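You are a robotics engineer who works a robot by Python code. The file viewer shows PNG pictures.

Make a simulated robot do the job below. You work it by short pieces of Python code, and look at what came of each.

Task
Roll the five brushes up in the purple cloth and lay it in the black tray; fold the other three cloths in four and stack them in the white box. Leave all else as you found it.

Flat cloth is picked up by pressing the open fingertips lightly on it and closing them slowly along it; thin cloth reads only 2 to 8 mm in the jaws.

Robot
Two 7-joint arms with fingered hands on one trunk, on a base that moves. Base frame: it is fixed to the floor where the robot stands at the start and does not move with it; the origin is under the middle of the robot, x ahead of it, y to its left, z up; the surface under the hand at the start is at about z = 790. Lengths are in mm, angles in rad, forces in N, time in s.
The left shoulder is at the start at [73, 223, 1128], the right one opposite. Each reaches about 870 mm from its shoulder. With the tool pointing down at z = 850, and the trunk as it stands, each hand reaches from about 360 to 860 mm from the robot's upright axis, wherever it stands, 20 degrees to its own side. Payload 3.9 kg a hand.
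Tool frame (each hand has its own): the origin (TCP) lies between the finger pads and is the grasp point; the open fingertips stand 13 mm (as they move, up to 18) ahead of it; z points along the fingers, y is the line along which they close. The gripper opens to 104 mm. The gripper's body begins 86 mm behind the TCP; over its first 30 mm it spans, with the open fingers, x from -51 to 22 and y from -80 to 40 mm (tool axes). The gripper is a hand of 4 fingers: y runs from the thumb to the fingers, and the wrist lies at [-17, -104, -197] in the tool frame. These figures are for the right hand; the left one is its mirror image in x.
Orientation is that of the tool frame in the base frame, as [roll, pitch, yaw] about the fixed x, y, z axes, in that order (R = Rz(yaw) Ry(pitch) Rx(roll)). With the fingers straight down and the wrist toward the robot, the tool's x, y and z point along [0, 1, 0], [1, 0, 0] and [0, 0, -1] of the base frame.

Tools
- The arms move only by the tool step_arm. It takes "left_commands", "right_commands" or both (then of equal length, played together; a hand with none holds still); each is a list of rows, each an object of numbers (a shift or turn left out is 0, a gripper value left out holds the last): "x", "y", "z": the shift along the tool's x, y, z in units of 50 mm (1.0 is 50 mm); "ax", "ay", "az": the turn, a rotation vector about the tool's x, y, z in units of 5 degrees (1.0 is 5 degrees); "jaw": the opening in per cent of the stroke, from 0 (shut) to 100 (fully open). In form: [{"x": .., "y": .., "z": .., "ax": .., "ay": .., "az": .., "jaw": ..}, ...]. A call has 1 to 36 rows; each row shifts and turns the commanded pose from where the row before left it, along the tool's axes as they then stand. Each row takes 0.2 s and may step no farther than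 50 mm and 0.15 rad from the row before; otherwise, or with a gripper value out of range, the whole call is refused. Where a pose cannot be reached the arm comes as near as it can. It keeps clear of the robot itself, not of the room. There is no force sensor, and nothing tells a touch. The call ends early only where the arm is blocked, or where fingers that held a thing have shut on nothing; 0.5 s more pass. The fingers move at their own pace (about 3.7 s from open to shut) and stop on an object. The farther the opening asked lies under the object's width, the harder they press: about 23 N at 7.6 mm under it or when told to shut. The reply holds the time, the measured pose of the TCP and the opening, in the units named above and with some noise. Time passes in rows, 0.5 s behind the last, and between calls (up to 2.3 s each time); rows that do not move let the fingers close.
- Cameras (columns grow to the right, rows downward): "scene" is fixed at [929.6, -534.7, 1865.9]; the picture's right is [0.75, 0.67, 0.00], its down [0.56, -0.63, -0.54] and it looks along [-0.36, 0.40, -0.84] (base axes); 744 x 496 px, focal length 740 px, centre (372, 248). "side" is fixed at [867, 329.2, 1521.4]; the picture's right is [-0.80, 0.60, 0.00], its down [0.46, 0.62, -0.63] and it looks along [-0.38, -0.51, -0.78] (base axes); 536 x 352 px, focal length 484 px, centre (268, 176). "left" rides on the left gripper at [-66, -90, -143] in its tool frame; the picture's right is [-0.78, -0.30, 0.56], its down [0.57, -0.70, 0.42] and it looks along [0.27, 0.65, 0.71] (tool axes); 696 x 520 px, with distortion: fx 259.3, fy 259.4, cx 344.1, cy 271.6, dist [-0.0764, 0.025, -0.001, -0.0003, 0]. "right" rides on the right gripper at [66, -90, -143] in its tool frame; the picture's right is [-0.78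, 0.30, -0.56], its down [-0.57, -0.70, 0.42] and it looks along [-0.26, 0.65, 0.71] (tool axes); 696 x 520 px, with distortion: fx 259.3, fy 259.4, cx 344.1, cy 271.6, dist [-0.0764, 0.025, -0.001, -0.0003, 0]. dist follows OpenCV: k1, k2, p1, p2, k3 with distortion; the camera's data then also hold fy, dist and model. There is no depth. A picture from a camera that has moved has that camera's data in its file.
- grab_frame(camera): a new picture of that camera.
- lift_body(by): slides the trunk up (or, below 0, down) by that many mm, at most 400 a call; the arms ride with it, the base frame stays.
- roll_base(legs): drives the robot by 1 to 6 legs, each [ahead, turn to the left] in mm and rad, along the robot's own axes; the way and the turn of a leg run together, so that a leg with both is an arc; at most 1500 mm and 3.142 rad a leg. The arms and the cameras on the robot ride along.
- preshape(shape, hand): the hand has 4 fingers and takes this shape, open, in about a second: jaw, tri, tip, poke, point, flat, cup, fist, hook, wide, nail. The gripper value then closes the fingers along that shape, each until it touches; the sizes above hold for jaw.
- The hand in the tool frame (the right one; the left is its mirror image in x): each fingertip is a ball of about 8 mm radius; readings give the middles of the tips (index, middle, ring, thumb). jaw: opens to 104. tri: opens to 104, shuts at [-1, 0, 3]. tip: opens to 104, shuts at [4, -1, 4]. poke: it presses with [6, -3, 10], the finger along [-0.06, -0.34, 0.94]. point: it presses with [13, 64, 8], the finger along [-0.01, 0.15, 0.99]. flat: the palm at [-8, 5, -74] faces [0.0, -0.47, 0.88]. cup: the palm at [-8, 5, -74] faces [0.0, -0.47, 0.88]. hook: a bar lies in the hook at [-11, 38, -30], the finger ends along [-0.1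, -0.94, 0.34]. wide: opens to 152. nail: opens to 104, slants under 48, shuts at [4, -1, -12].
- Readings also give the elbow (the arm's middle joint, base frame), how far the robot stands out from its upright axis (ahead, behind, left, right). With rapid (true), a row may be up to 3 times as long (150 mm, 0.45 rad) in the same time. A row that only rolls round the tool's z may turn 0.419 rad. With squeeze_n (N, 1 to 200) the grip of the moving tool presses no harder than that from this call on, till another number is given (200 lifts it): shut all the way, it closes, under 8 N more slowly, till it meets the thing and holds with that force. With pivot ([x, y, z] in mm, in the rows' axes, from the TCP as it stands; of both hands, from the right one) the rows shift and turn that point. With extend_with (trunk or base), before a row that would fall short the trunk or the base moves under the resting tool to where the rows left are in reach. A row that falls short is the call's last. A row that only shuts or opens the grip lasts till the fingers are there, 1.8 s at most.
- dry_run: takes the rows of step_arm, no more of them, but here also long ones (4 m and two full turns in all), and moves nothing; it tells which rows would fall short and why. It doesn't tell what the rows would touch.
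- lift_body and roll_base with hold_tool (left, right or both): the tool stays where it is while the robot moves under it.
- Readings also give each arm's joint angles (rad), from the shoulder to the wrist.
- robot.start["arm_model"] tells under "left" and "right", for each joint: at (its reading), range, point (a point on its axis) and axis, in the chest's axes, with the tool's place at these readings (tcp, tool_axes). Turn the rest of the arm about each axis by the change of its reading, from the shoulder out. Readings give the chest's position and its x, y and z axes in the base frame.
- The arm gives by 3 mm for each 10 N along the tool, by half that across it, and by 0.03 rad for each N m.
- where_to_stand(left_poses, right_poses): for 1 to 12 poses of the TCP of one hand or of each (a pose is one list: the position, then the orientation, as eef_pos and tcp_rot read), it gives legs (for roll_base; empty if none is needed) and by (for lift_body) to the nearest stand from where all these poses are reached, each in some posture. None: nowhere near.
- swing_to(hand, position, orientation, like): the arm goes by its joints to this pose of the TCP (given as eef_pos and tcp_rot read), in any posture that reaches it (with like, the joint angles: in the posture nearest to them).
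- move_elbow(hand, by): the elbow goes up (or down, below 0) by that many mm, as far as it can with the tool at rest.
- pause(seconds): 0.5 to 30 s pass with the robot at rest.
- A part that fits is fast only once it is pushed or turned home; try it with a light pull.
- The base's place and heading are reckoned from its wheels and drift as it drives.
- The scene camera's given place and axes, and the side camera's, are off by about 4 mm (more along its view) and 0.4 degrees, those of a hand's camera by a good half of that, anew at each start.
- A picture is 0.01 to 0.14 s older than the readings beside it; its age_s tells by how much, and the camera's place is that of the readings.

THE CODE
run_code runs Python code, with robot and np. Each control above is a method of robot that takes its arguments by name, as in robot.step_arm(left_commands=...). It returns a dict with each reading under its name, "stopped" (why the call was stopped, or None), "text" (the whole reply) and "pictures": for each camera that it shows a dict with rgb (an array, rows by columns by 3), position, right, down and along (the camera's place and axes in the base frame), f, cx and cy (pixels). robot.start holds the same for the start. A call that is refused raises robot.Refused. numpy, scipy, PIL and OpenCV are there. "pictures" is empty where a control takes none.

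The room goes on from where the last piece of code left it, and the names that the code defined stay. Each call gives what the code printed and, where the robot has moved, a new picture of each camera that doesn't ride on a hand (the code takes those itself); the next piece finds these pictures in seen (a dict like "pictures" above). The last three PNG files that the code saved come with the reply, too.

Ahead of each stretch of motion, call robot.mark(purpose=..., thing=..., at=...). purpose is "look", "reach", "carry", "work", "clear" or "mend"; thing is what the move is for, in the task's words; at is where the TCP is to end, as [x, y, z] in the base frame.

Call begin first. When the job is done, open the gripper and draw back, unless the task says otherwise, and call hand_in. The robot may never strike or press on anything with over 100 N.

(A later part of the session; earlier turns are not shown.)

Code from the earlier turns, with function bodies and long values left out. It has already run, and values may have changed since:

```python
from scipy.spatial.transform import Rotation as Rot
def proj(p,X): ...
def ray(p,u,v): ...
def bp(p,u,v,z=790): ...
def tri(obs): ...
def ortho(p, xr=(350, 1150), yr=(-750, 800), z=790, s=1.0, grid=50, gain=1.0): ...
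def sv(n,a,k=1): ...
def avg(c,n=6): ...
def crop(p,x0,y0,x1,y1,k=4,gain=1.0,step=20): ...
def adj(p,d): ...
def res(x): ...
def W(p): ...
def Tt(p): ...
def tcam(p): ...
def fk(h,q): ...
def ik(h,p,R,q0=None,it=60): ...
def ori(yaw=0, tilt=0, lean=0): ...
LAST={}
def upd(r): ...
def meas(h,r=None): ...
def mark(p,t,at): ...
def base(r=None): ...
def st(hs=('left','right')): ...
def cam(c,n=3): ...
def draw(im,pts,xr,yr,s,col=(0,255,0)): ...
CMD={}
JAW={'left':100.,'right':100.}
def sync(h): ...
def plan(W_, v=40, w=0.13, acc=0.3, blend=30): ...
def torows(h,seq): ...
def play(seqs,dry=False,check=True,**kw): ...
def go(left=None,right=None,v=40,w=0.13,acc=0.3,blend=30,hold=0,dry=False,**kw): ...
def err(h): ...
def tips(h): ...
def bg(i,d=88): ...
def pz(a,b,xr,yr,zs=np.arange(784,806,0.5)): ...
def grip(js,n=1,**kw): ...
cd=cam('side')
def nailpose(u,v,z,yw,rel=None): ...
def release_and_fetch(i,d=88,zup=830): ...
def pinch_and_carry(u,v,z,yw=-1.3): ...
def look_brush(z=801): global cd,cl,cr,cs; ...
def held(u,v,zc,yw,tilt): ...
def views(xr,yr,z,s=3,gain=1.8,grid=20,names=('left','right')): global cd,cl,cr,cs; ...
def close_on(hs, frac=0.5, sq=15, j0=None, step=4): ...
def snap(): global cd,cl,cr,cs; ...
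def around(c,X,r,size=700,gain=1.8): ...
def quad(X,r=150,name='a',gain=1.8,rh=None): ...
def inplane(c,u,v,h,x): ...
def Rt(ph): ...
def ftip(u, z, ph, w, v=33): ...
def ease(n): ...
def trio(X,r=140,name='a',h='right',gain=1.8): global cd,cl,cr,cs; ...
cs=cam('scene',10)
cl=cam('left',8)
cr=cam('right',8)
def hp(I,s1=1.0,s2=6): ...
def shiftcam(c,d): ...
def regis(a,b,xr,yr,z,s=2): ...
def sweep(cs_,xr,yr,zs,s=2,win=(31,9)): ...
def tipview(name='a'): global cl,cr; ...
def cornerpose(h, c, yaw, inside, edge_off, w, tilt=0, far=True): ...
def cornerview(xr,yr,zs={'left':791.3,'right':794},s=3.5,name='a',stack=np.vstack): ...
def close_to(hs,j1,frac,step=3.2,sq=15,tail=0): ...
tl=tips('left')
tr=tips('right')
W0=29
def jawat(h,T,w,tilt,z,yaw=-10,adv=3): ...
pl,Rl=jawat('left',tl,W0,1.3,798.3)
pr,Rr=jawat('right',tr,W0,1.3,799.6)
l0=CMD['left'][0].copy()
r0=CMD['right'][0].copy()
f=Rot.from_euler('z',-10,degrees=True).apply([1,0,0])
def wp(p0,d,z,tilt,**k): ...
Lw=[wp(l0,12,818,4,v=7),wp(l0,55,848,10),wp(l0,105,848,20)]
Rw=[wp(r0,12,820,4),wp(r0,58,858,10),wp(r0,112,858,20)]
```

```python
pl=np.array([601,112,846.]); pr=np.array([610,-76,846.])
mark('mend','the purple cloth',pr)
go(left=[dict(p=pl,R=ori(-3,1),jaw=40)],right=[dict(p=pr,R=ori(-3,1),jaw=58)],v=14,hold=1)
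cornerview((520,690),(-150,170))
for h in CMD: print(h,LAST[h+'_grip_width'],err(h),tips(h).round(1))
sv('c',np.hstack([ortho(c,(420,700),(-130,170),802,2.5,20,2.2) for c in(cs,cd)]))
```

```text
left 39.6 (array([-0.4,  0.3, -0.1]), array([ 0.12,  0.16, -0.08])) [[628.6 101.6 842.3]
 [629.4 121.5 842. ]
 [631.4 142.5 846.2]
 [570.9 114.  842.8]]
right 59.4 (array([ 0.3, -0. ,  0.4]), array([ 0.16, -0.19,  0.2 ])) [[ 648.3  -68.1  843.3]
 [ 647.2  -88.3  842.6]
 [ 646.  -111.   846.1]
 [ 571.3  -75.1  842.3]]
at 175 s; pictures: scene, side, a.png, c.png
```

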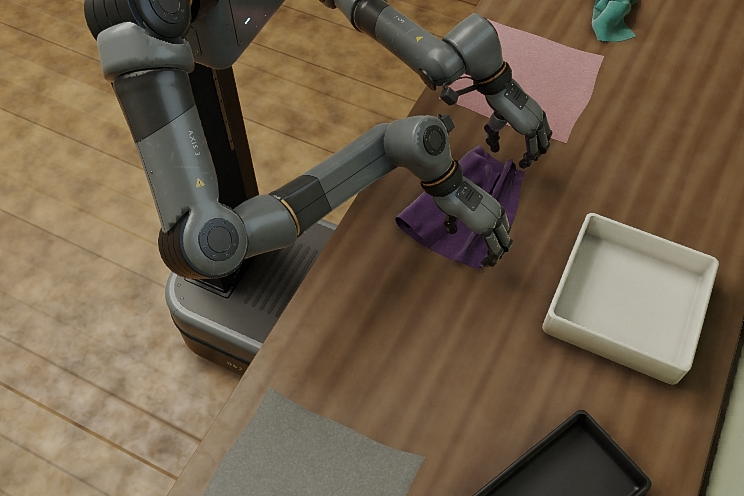

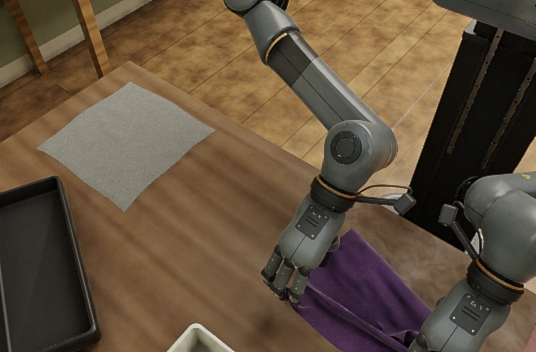

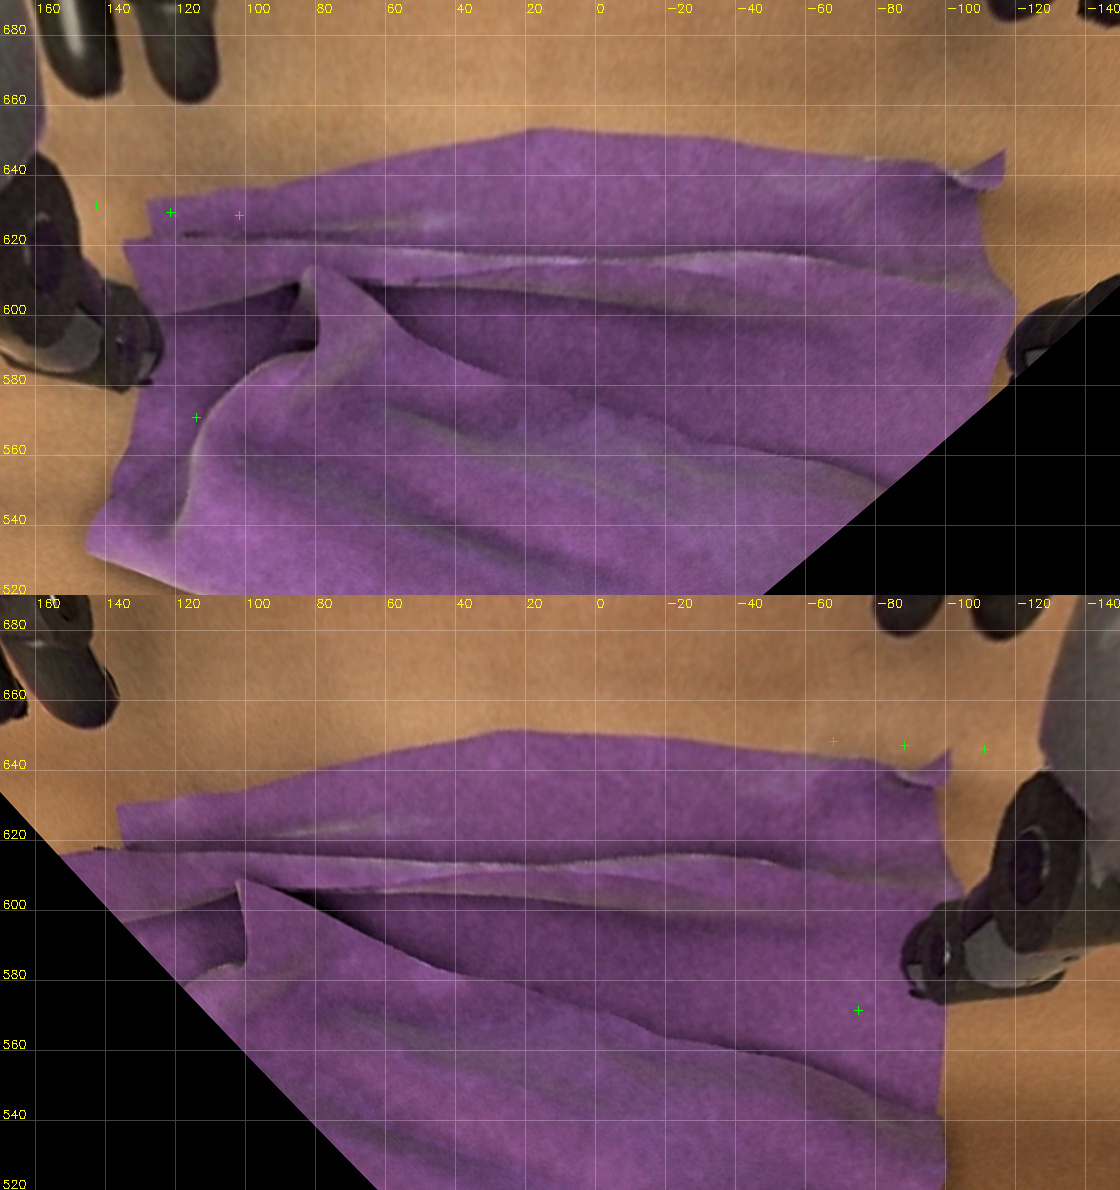

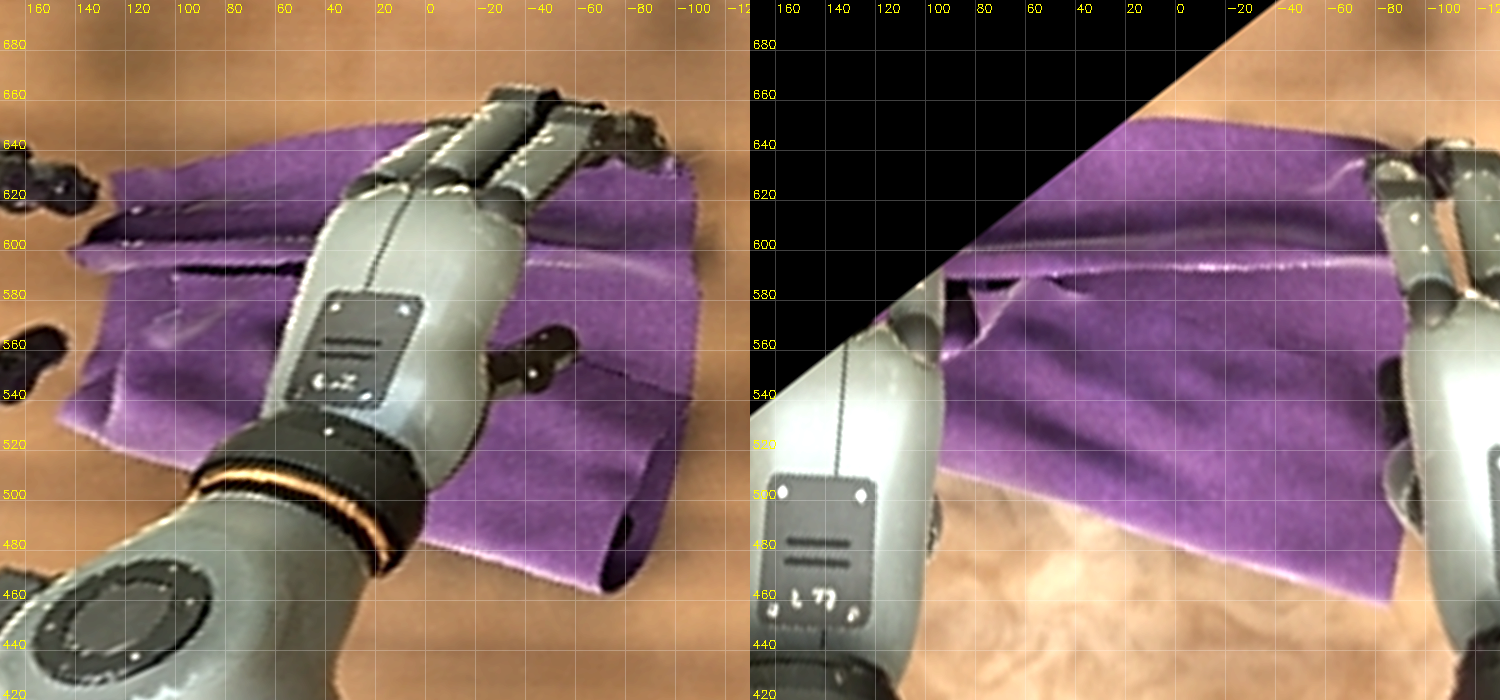

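```python
mark('mend','the purple cloth',[598,-76,802])
go(left=[dict(p=[609,112,825],r=8),dict(p=[609,112,807],v=9,r=2),dict(p=[609,112,800.6],v=3)],right=[dict(p=[613,-76,826]),dict(p=[613,-76,808]),dict(p=[613,-76,801.6])],v=12)
for h in CMD: print(h,LAST[h+'_grip_width'],err(h),tips(h).round(1)[:,2])
def close2(fr,step=3.5,sq=10,tail=2,dz=0):
    S={}; n=max(int(round(JAW[h]/step)) for h in fr)
    for h in fr:
        p,R=CMD[h]; j=JAW[h]; d=R[:,1].copy(); d[2]=0; d/=np.linalg.norm(d); s=[]; last=j
        for a in np.linspace(j,0,n+1)[1:]:
            if a<11.9: last=0
            elif (last-a)*1.04>=3: last=a
            s.append((p+d*fr[h]*(j-a)*1.04+[0,0,dz*(1-a/j)],R,last))
        S[h]=s+[s[-1]]*tail
    return play(S,squeeze_n=sq)
close2({'left':-0.15,'right':-0.28})
for h in CMD: print(h,LAST[h+'_grip_width'],err(h),LAST[h+'_fingertips'])
tipview('b')
l0=CMD['left'][0].copy(); r0=CMD['right'][0].copy()
mark('work','the purple cloth',r0+[-14,0,28])
go(left=[dict(p=l0+[-14,2,26])],right=[dict(p=r0+[-14,2,28])],v=7)
for h in CMD: print(h,LAST[h+'_grip_width'],err(h),LAST[h+'_fingertips'])
snap(); quad([570,20,815],gain=1.6)
```

```text
left 40.7 (array([-0.3, -0.6,  2.9]), array([ 0.12,  0.16, -0.08])) [799.9 799.6 803.8 800.4]
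right 59.4 (array([0.5, 0.8, 3.9]), array([ 0.29, -0.02,  0.2 ])) [802.3 801.6 805.  802.7]
left 6.4 (array([-0.6,  0.4,  1.1]), array([-0.  , -0.01, -0.08])) [[-8.7, 9.4, 3.2], [10.6, 8.0, 3.4], [30.8, 5.1, -0.1], [-0.3, -5.5, 1.5]]
right 11.0 (array([0.8, 0.9, 2.4]), array([ 0.27, -0.25,  0.09])) [[7.5, 11.7, 4.1], [-10.5, 11.0, 3.1], [-30.5, 8.1, 0.7], [0.7, -3.8, 0.1]]
left 6.2 (array([-0.9,  0.4, -0.4]), array([ 0.06,  0.1 , -0.08])) [[-7.7, 8.8, 3.4], [10.6, 8.0, 3.4], [30.8, 5.1, -0.1], [-0.3, -5.5, 1.5]]
right 7.3 (array([-0.7,  0.6, -0.1]), array([0.23, 0.09, 0.2 ])) [[7.5, 10.0, 3.5], [-11.1, 8.9, 3.4], [-30.5, 7.4, 1.0], [0.7, -3.8, 0.1]]
at 183 s; pictures: scene, side, b.png, a.png
```

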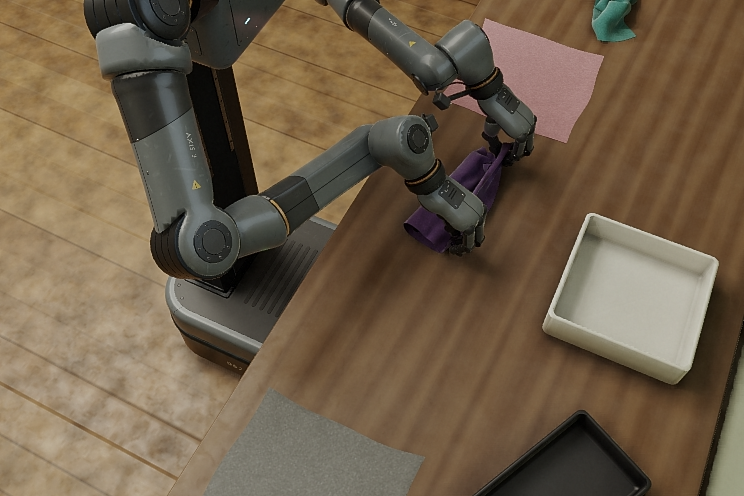

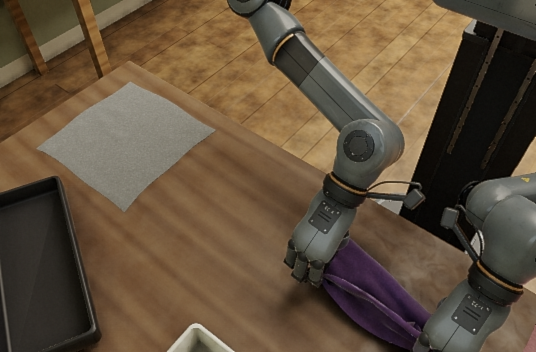

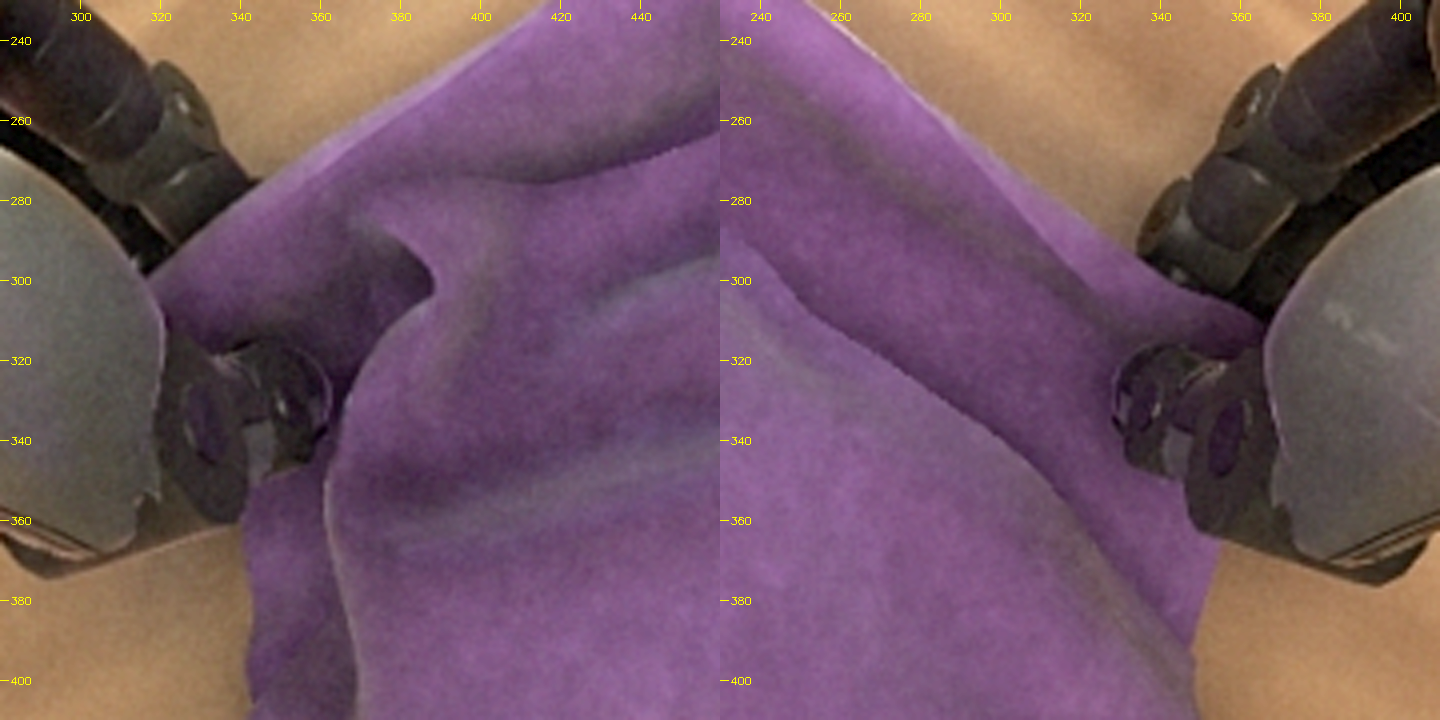

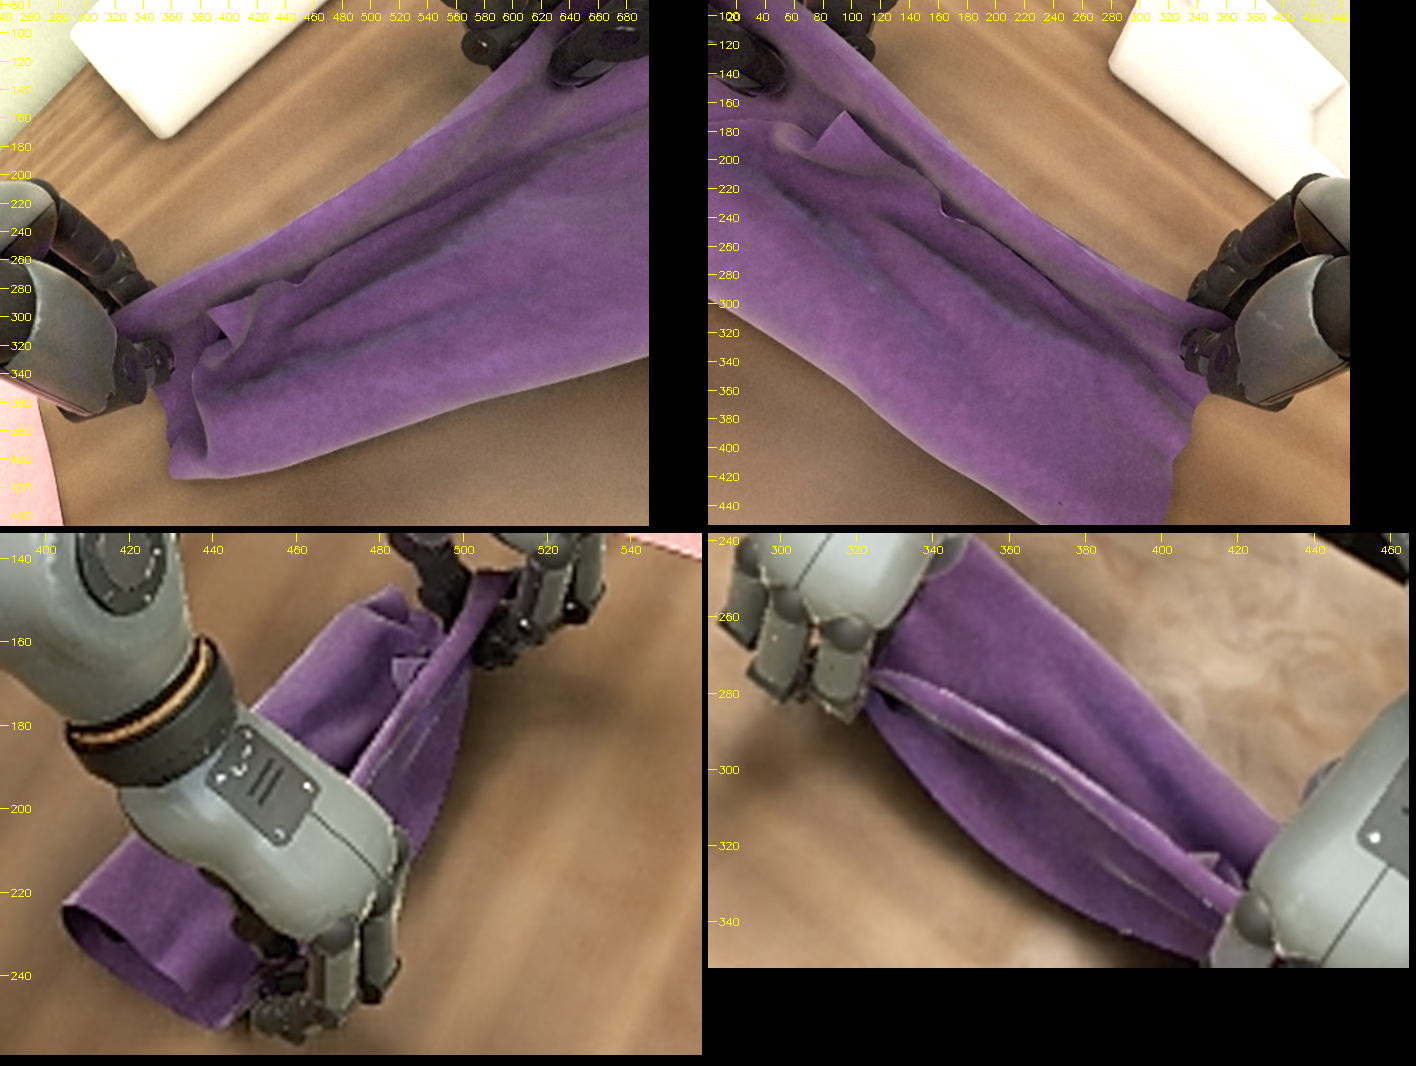

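```python
mark('work','the purple cloth',[530,-68,872])
go(left=[dict(p=[558,118,868],R=ori(-7,6))],right=[dict(p=[532,-69,872],R=ori(-7,6))],v=8)
for h in CMD: print(h,LAST[h+'_grip_width'],err(h))
snap(); quad([530,20,820],gain=1.8)
sv('c',np.hstack([ortho(c,(420,700),(-130,170),805,2.5,20,2.2) for c in(cs,cd)]))
sv('b',np.vstack([ortho(c,(440,640),(-130,170),808,3,20,2.2) for c in(cl,cr)]))
```

```text
left 6.2 (array([-0.7,  0.1, -0.2]), array([0.01, 0.12, 0.02]))
right 7.7 (array([-0.4,  0.6, -0.6]), array([-0.11,  0.02,  0.08]))
at 186 s; pictures: scene, side, a.png, c.png, b.png
```

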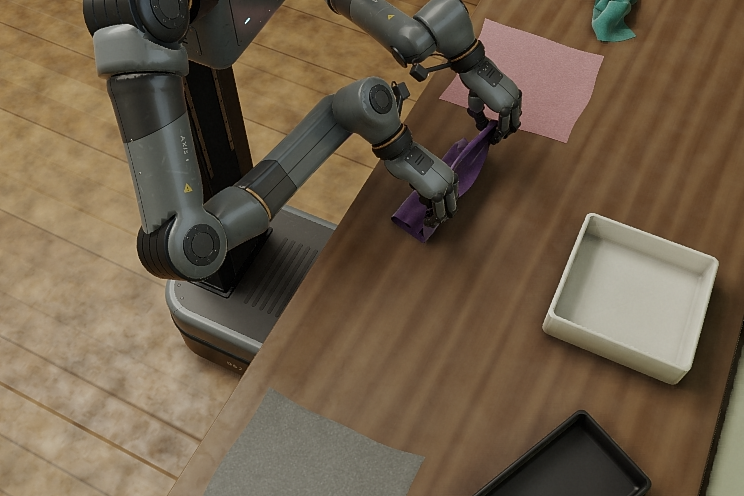

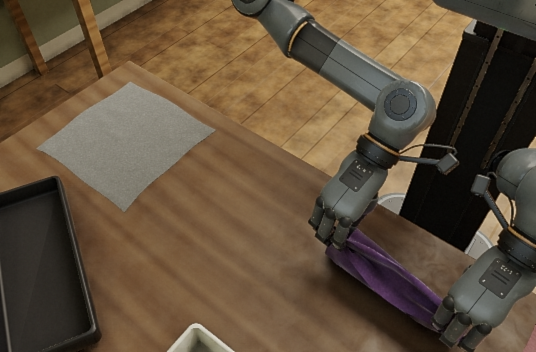

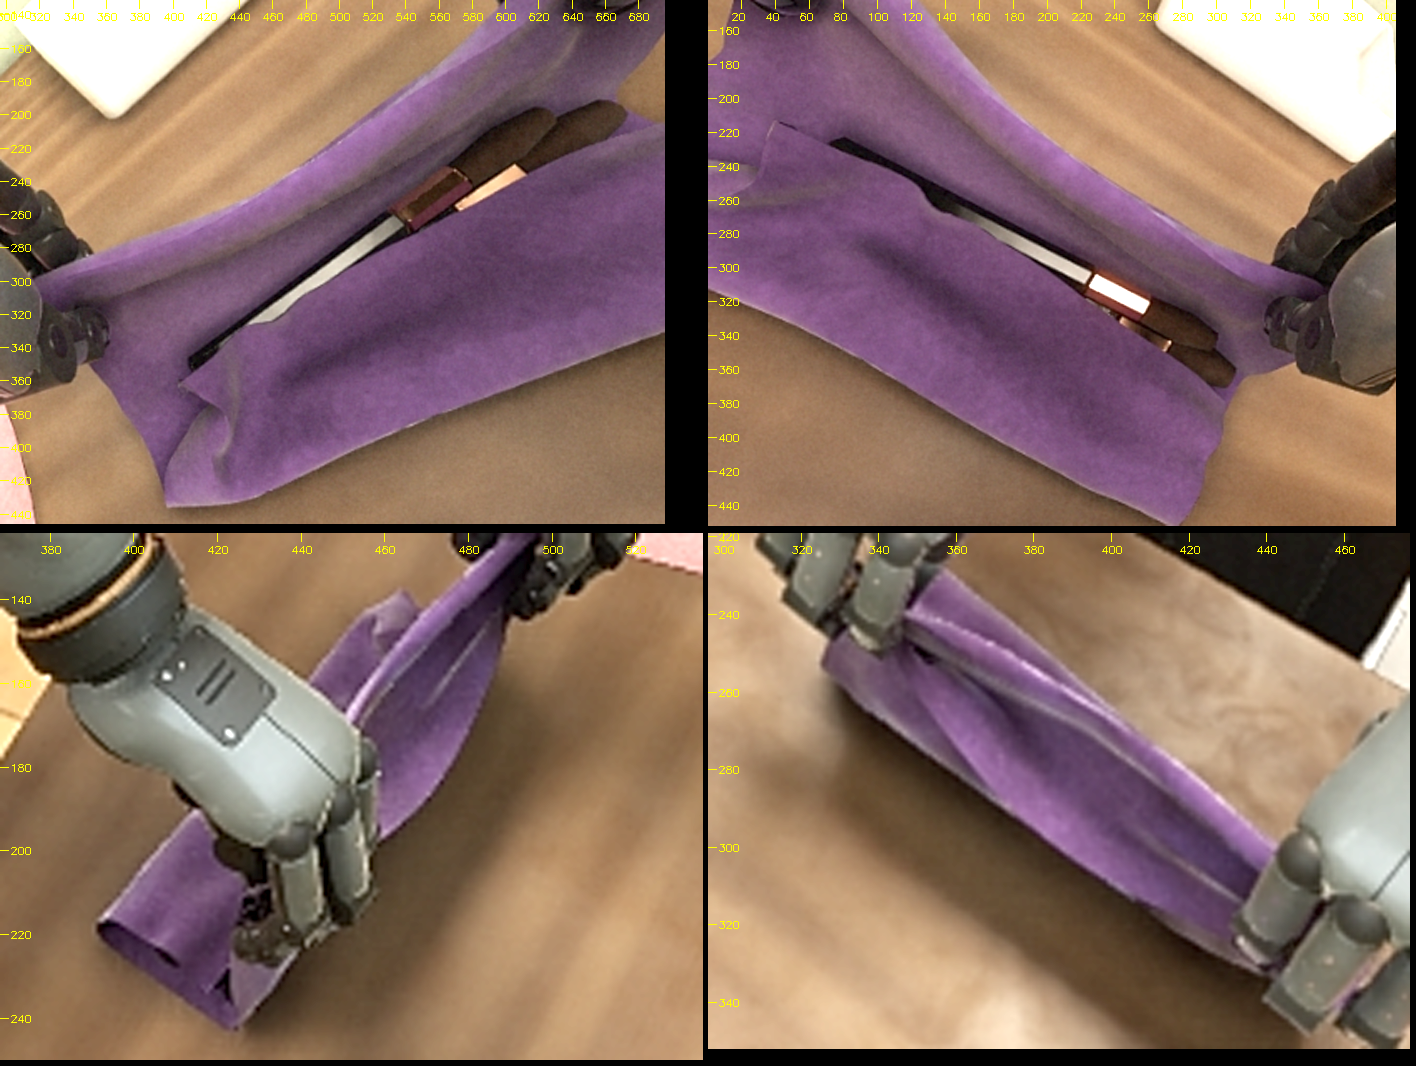

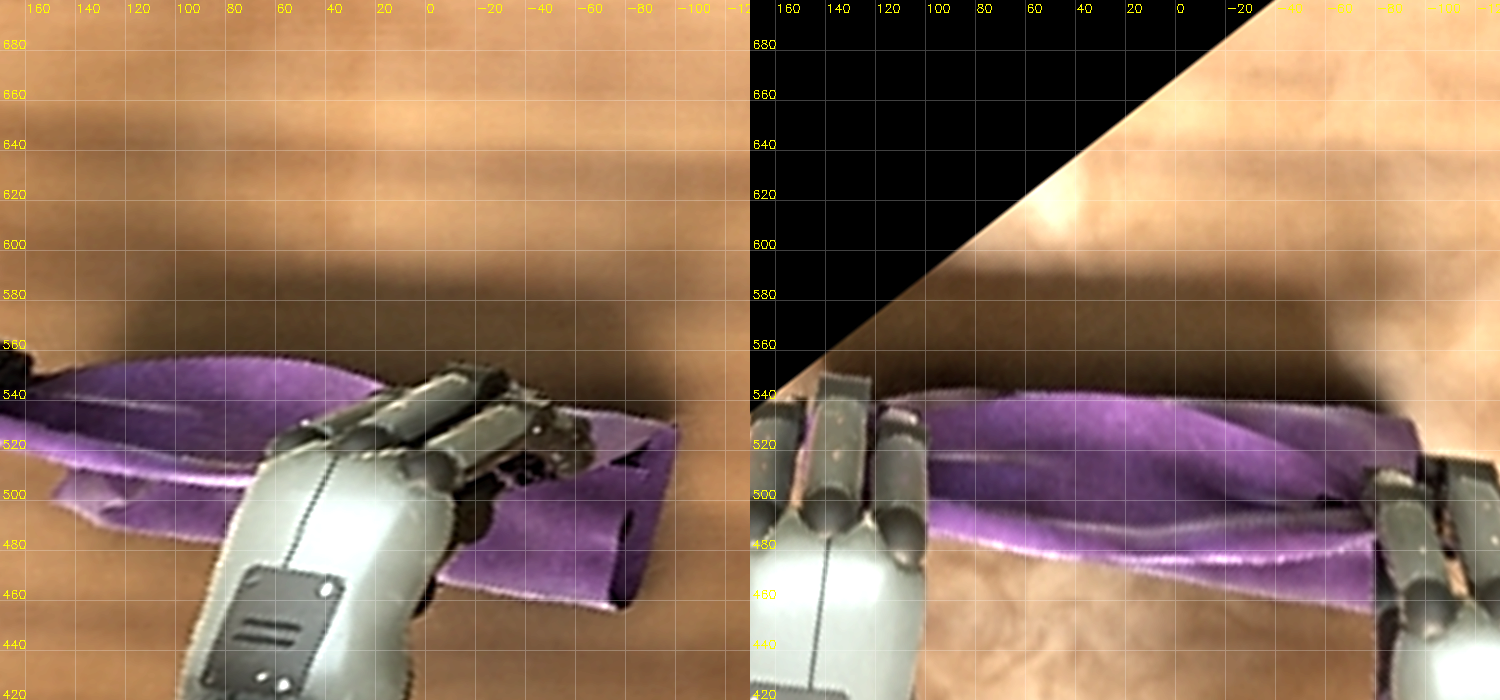

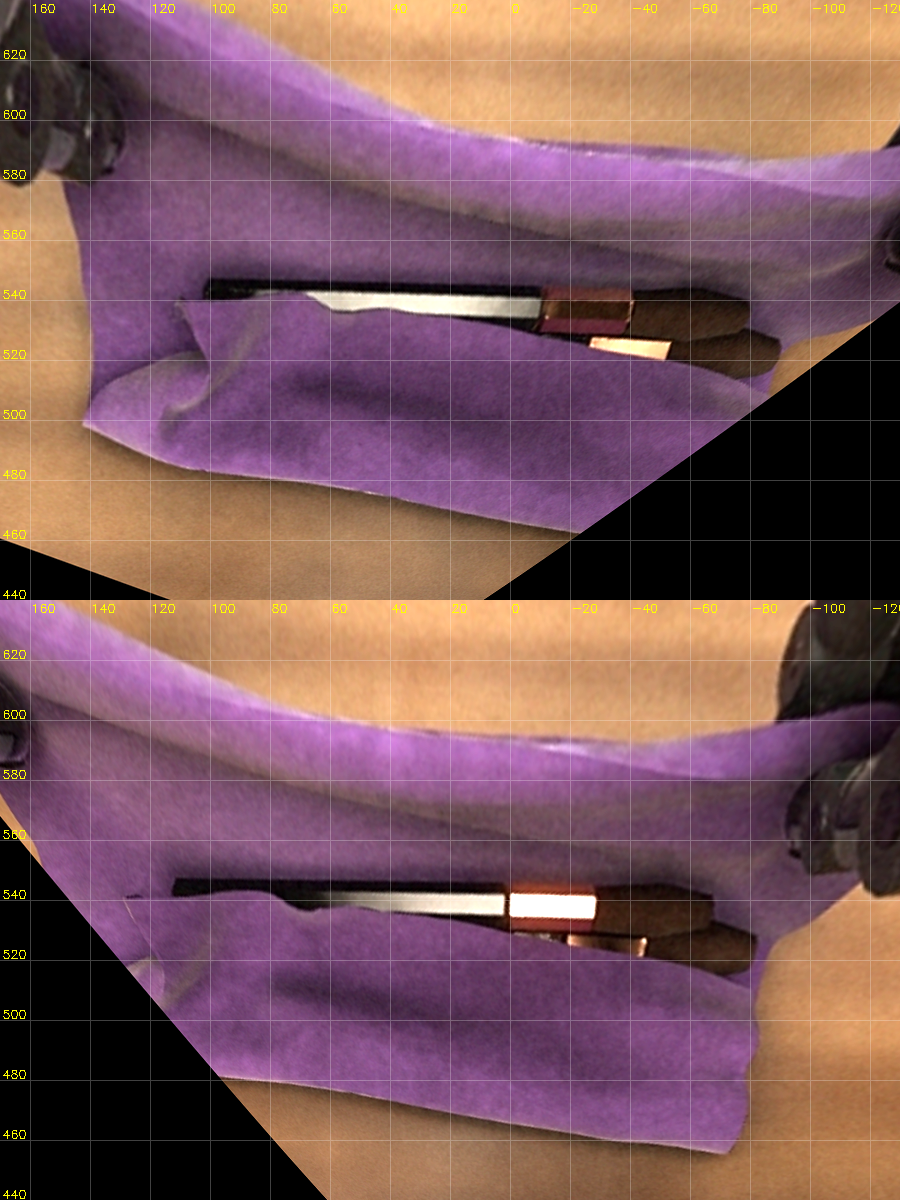

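```python
mark('mend','the purple cloth',[610,-74,808])
go(left=[dict(p=[592,116,848],R=ori(-4,3)),dict(p=[612,115,808],R=ori(-3,1))],right=[dict(p=[580,-72,852],R=ori(-4,3)),dict(p=[610,-74,808],R=ori(-3,1))],v=11,blend=25)
YW=-6
p0,R0_=ftip(558,802,2,98,v=-55)
mark('mend','the five brushes',p0)
grip({'right':30},1)
go(right=[dict(p=[608,-74,862],v=12,jaw=95,r=20),dict(p=[p0[0],p0[1],858],R=R0_,v=14)],v=20,hold=1)
st(); snap()
xr=(420,680);yr=(-130,170)
sv('a',draw(ortho(cr,xr,yr,806,4,20,2.0),tips('right'),xr,yr,4))
sv('b',ortho(cl,xr,yr,806,3,20,2.0))
sv('c',np.hstack([ortho(c,(420,700),(-130,170),805,2.5,20,2.2) for c in(cs,cd)]))
```

```text
left [611.3 115.  807.5] rot [ 0.1 -1.1 -3. ] w 6.2 jaw q [-0.02  0.2  -0.53  1.81 -0.16 -1.1   0.54]
right [500.1 -48.  858.1] rot [ 0.  -2.3 -5.8] w 93.7 jaw q [ 0.46  0.73 -1.37  2.18 -0.11 -1.57  1.65]
t 192.7 base [ 9.8361e+01 -1.2601e+01  1.9000e-02] chest z 1257.8 stopped None
at 193 s; pictures: scene, side, a.png, b.png, c.png
```

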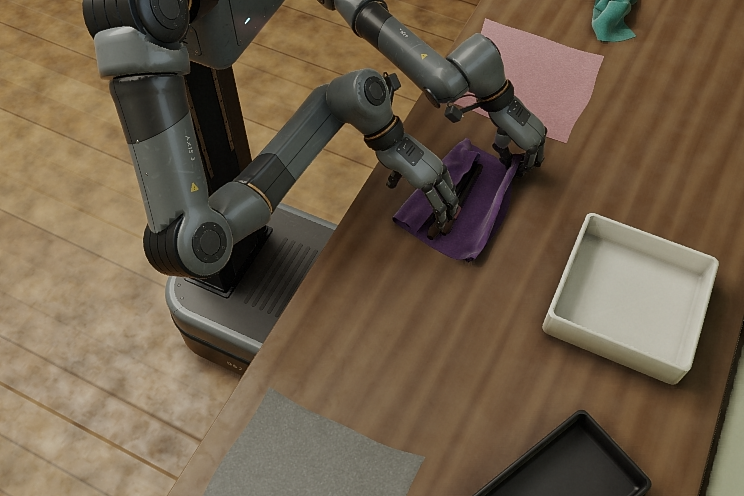

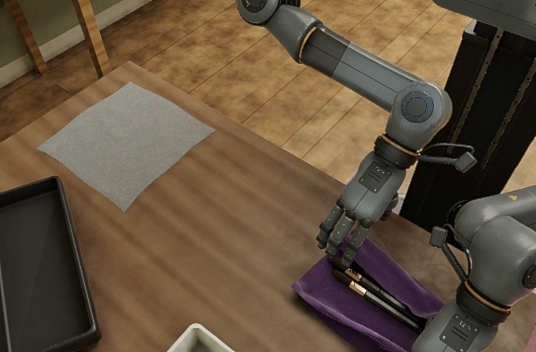

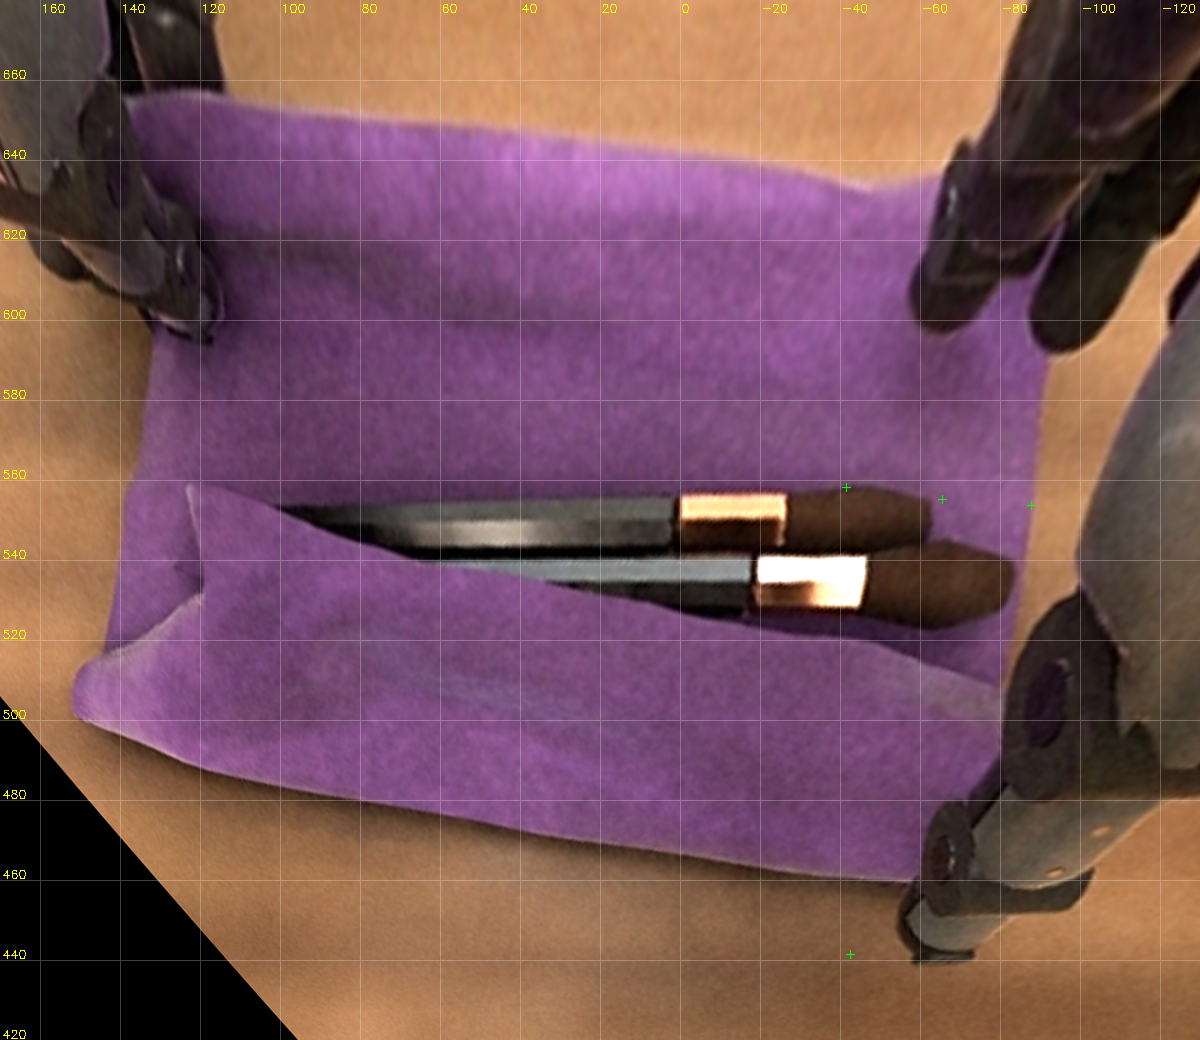

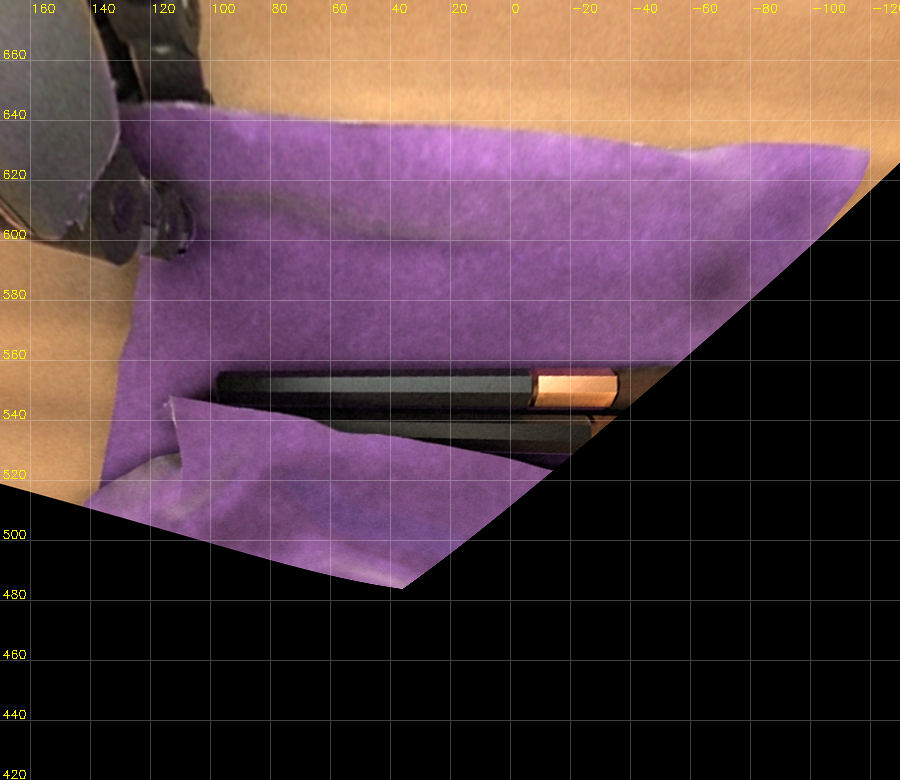

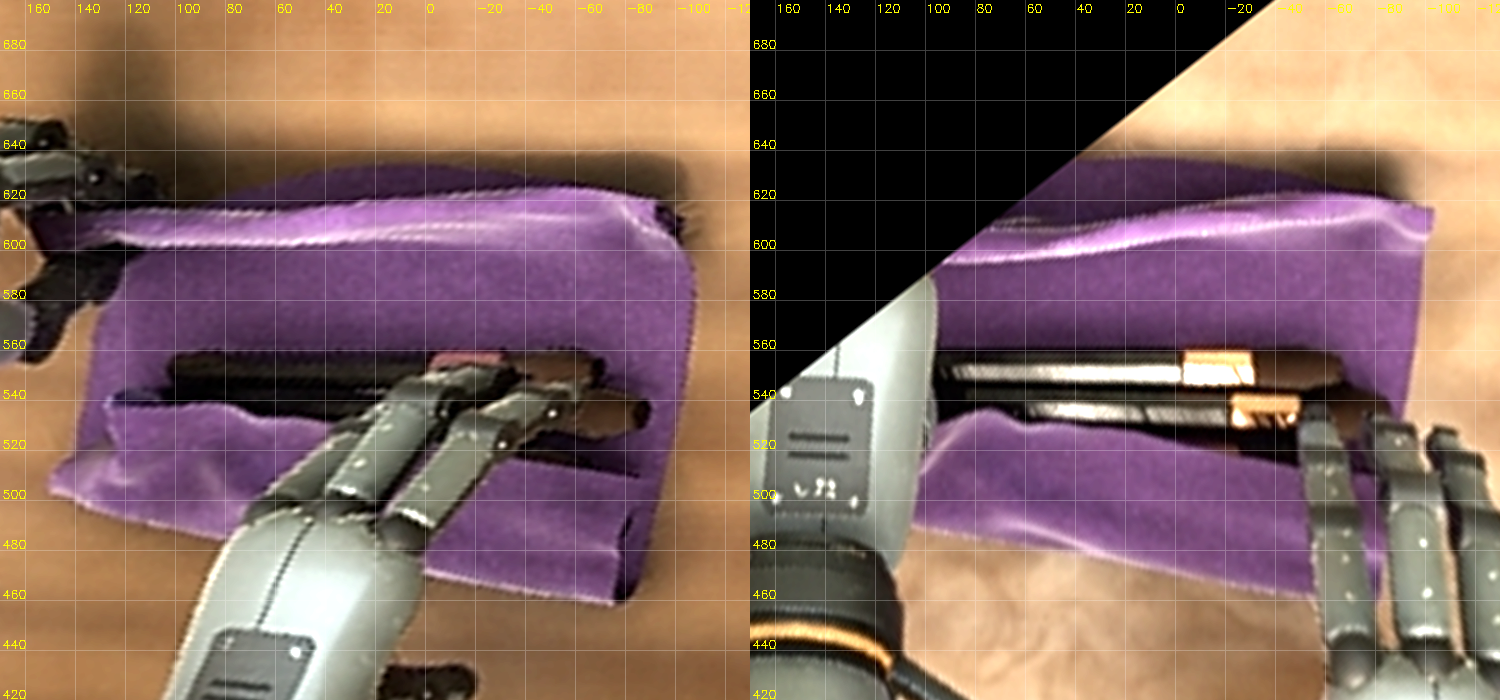

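```python
YW=-5
p0,R0_=ftip(569,802.2,2,102,v=-52)
mark('mend','the five brushes',ftip(514,802.2,2,46,v=-47)[0])
go(right=[dict(p=p0+[0,0,25],R=R0_,jaw=100,r=8),dict(p=p0+[0,0,6],v=8,r=2),dict(p=p0,v=4)],v=12)
print(err('right'),tips('right').round(1))
seq=[]; N=13
for k in range(1,N+1):
    t=k/N; w=102+(44-102)*t; p,R=ftip(569+(514-569)*t,802.2,2,w,v=-52+5*t); seq.append((p,R,w/1.04))
seq+=[seq[-1]]*2
play({'right':seq},squeeze_n=12)
st(['right']); print(err('right'),tips('right').round(1))
snap(); quad([510,10,812],gain=1.8)
sv('c',np.hstack([ortho(c,(420,700),(-130,170),808,2.5,20,2.2) for c in(cs,cd)]))
```

```text
(array([ 0.4,  1.1, -0.1]), array([-0.13, -0.2 ,  0.2 ])) [[570.  -38.3 803.3]
 [567.4 -61.  802.5]
 [566.4 -86.3 805.5]
 [449.9 -40.7 800.7]]
right [483.6 -43.7 806.7] rot [ 0.  -2.2 -4.9] w 40.7 jaw q [ 0.41  0.7  -1.44  2.06 -0.21 -1.47  1.71]
t 198.1 base [ 9.8361e+01 -1.2601e+01  1.9000e-02] chest z 1257.5 stopped None
(array([0.6, 0.6, 1.6]), array([-0.02, -0.21,  0.08])) [[513.4 -37.1 804.1]
 [512.3 -57.6 803.4]
 [510.6 -78.6 806.9]
 [455.5 -41.2 802.6]]
at 199 s; pictures: scene, side, a.png, c.png
```

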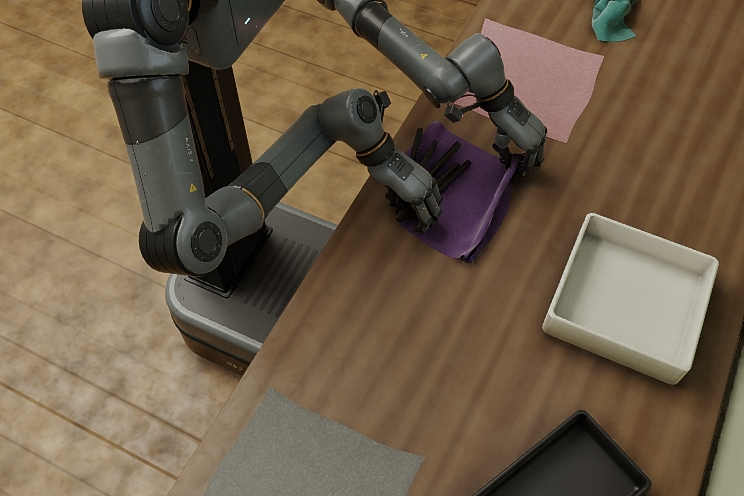

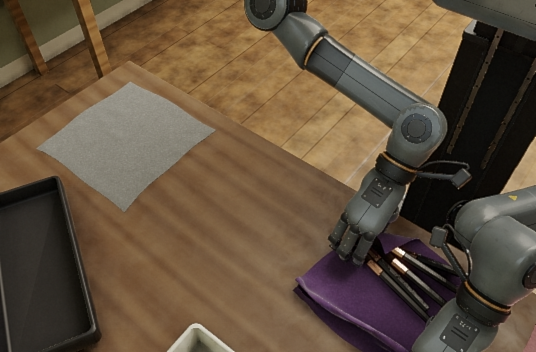

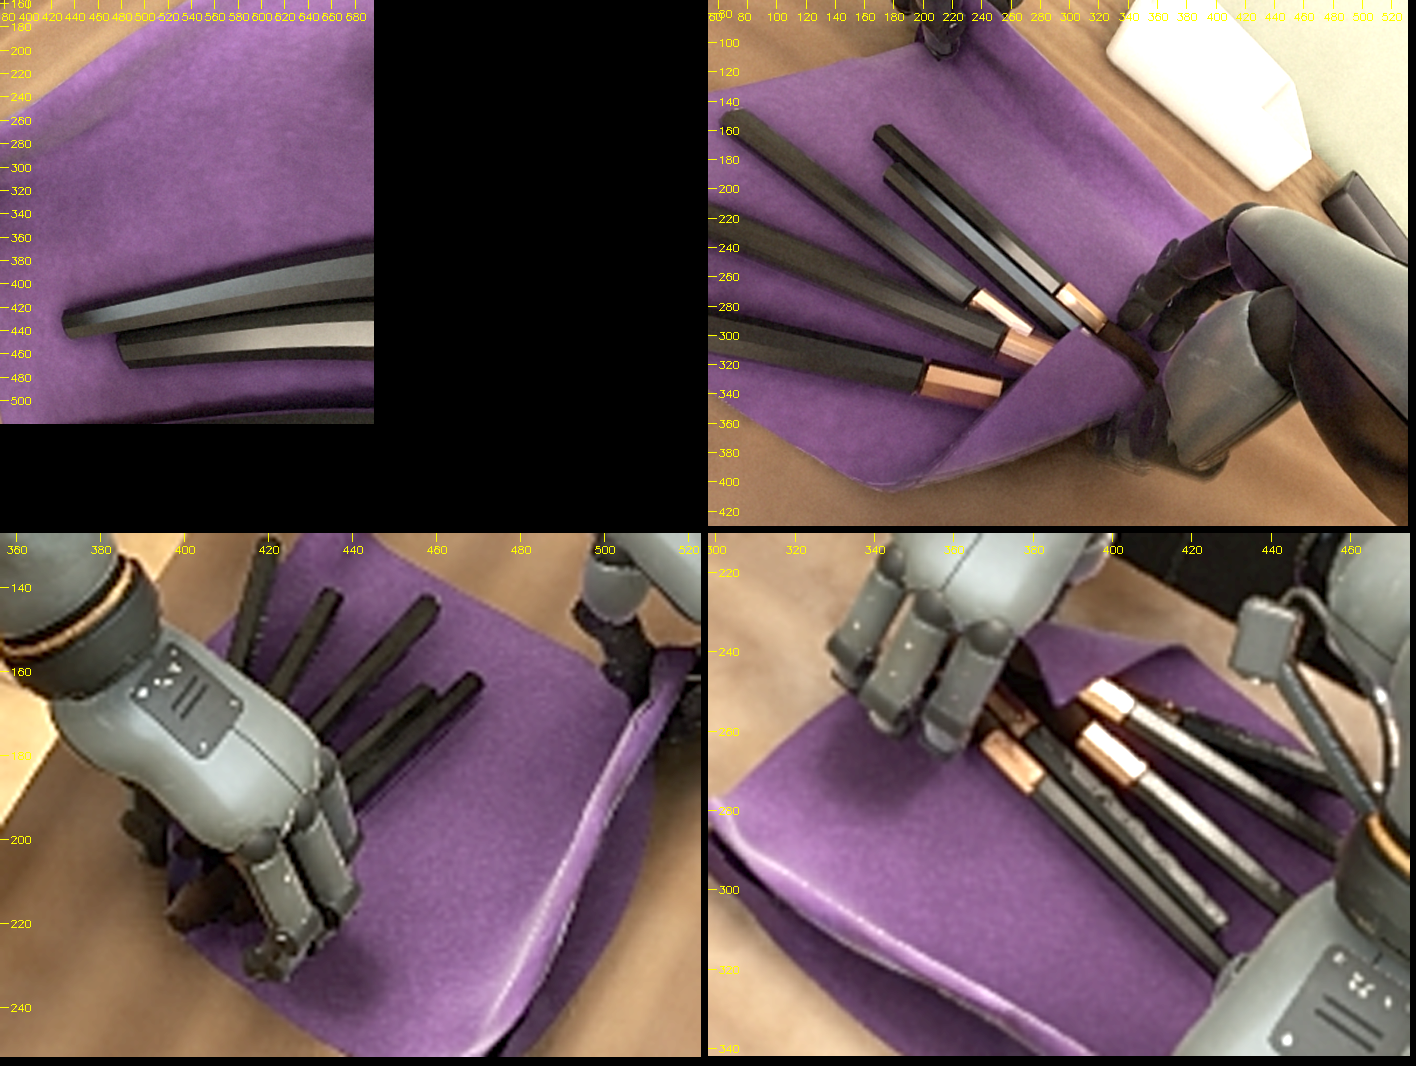

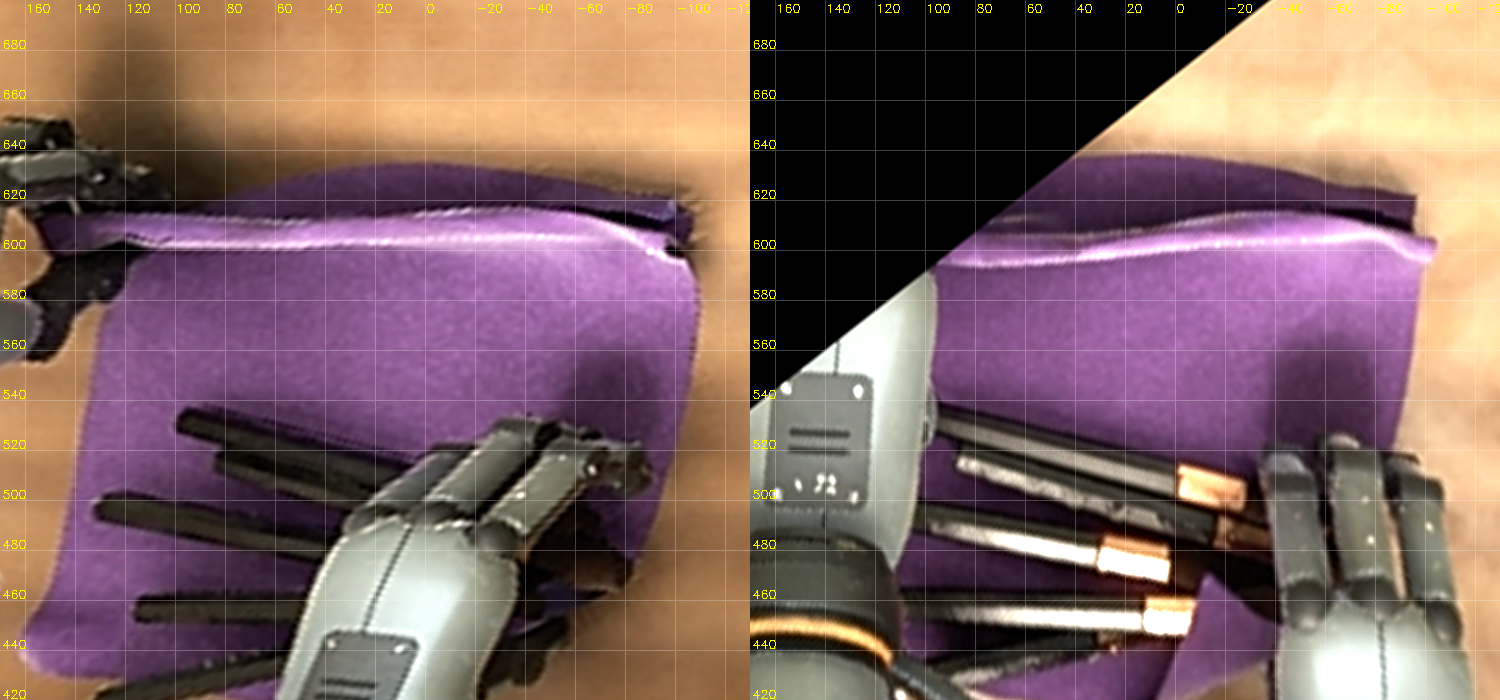

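```python
snap()
xr=(350,660);yr=(-130,190)
sv('a',draw(ortho(cr,xr,yr,798,3.5,20,2.0),tips('right'),xr,yr,3.5))
sv('c',np.hstack([ortho(c,xr,yr,798,2.5,20,2.2) for c in(cs,cd)]))
sv('b',crop(cr,0,60,460,520,2.2,1.8))
```

```text
at 200 s; pictures: a.png, c.png, b.png
```

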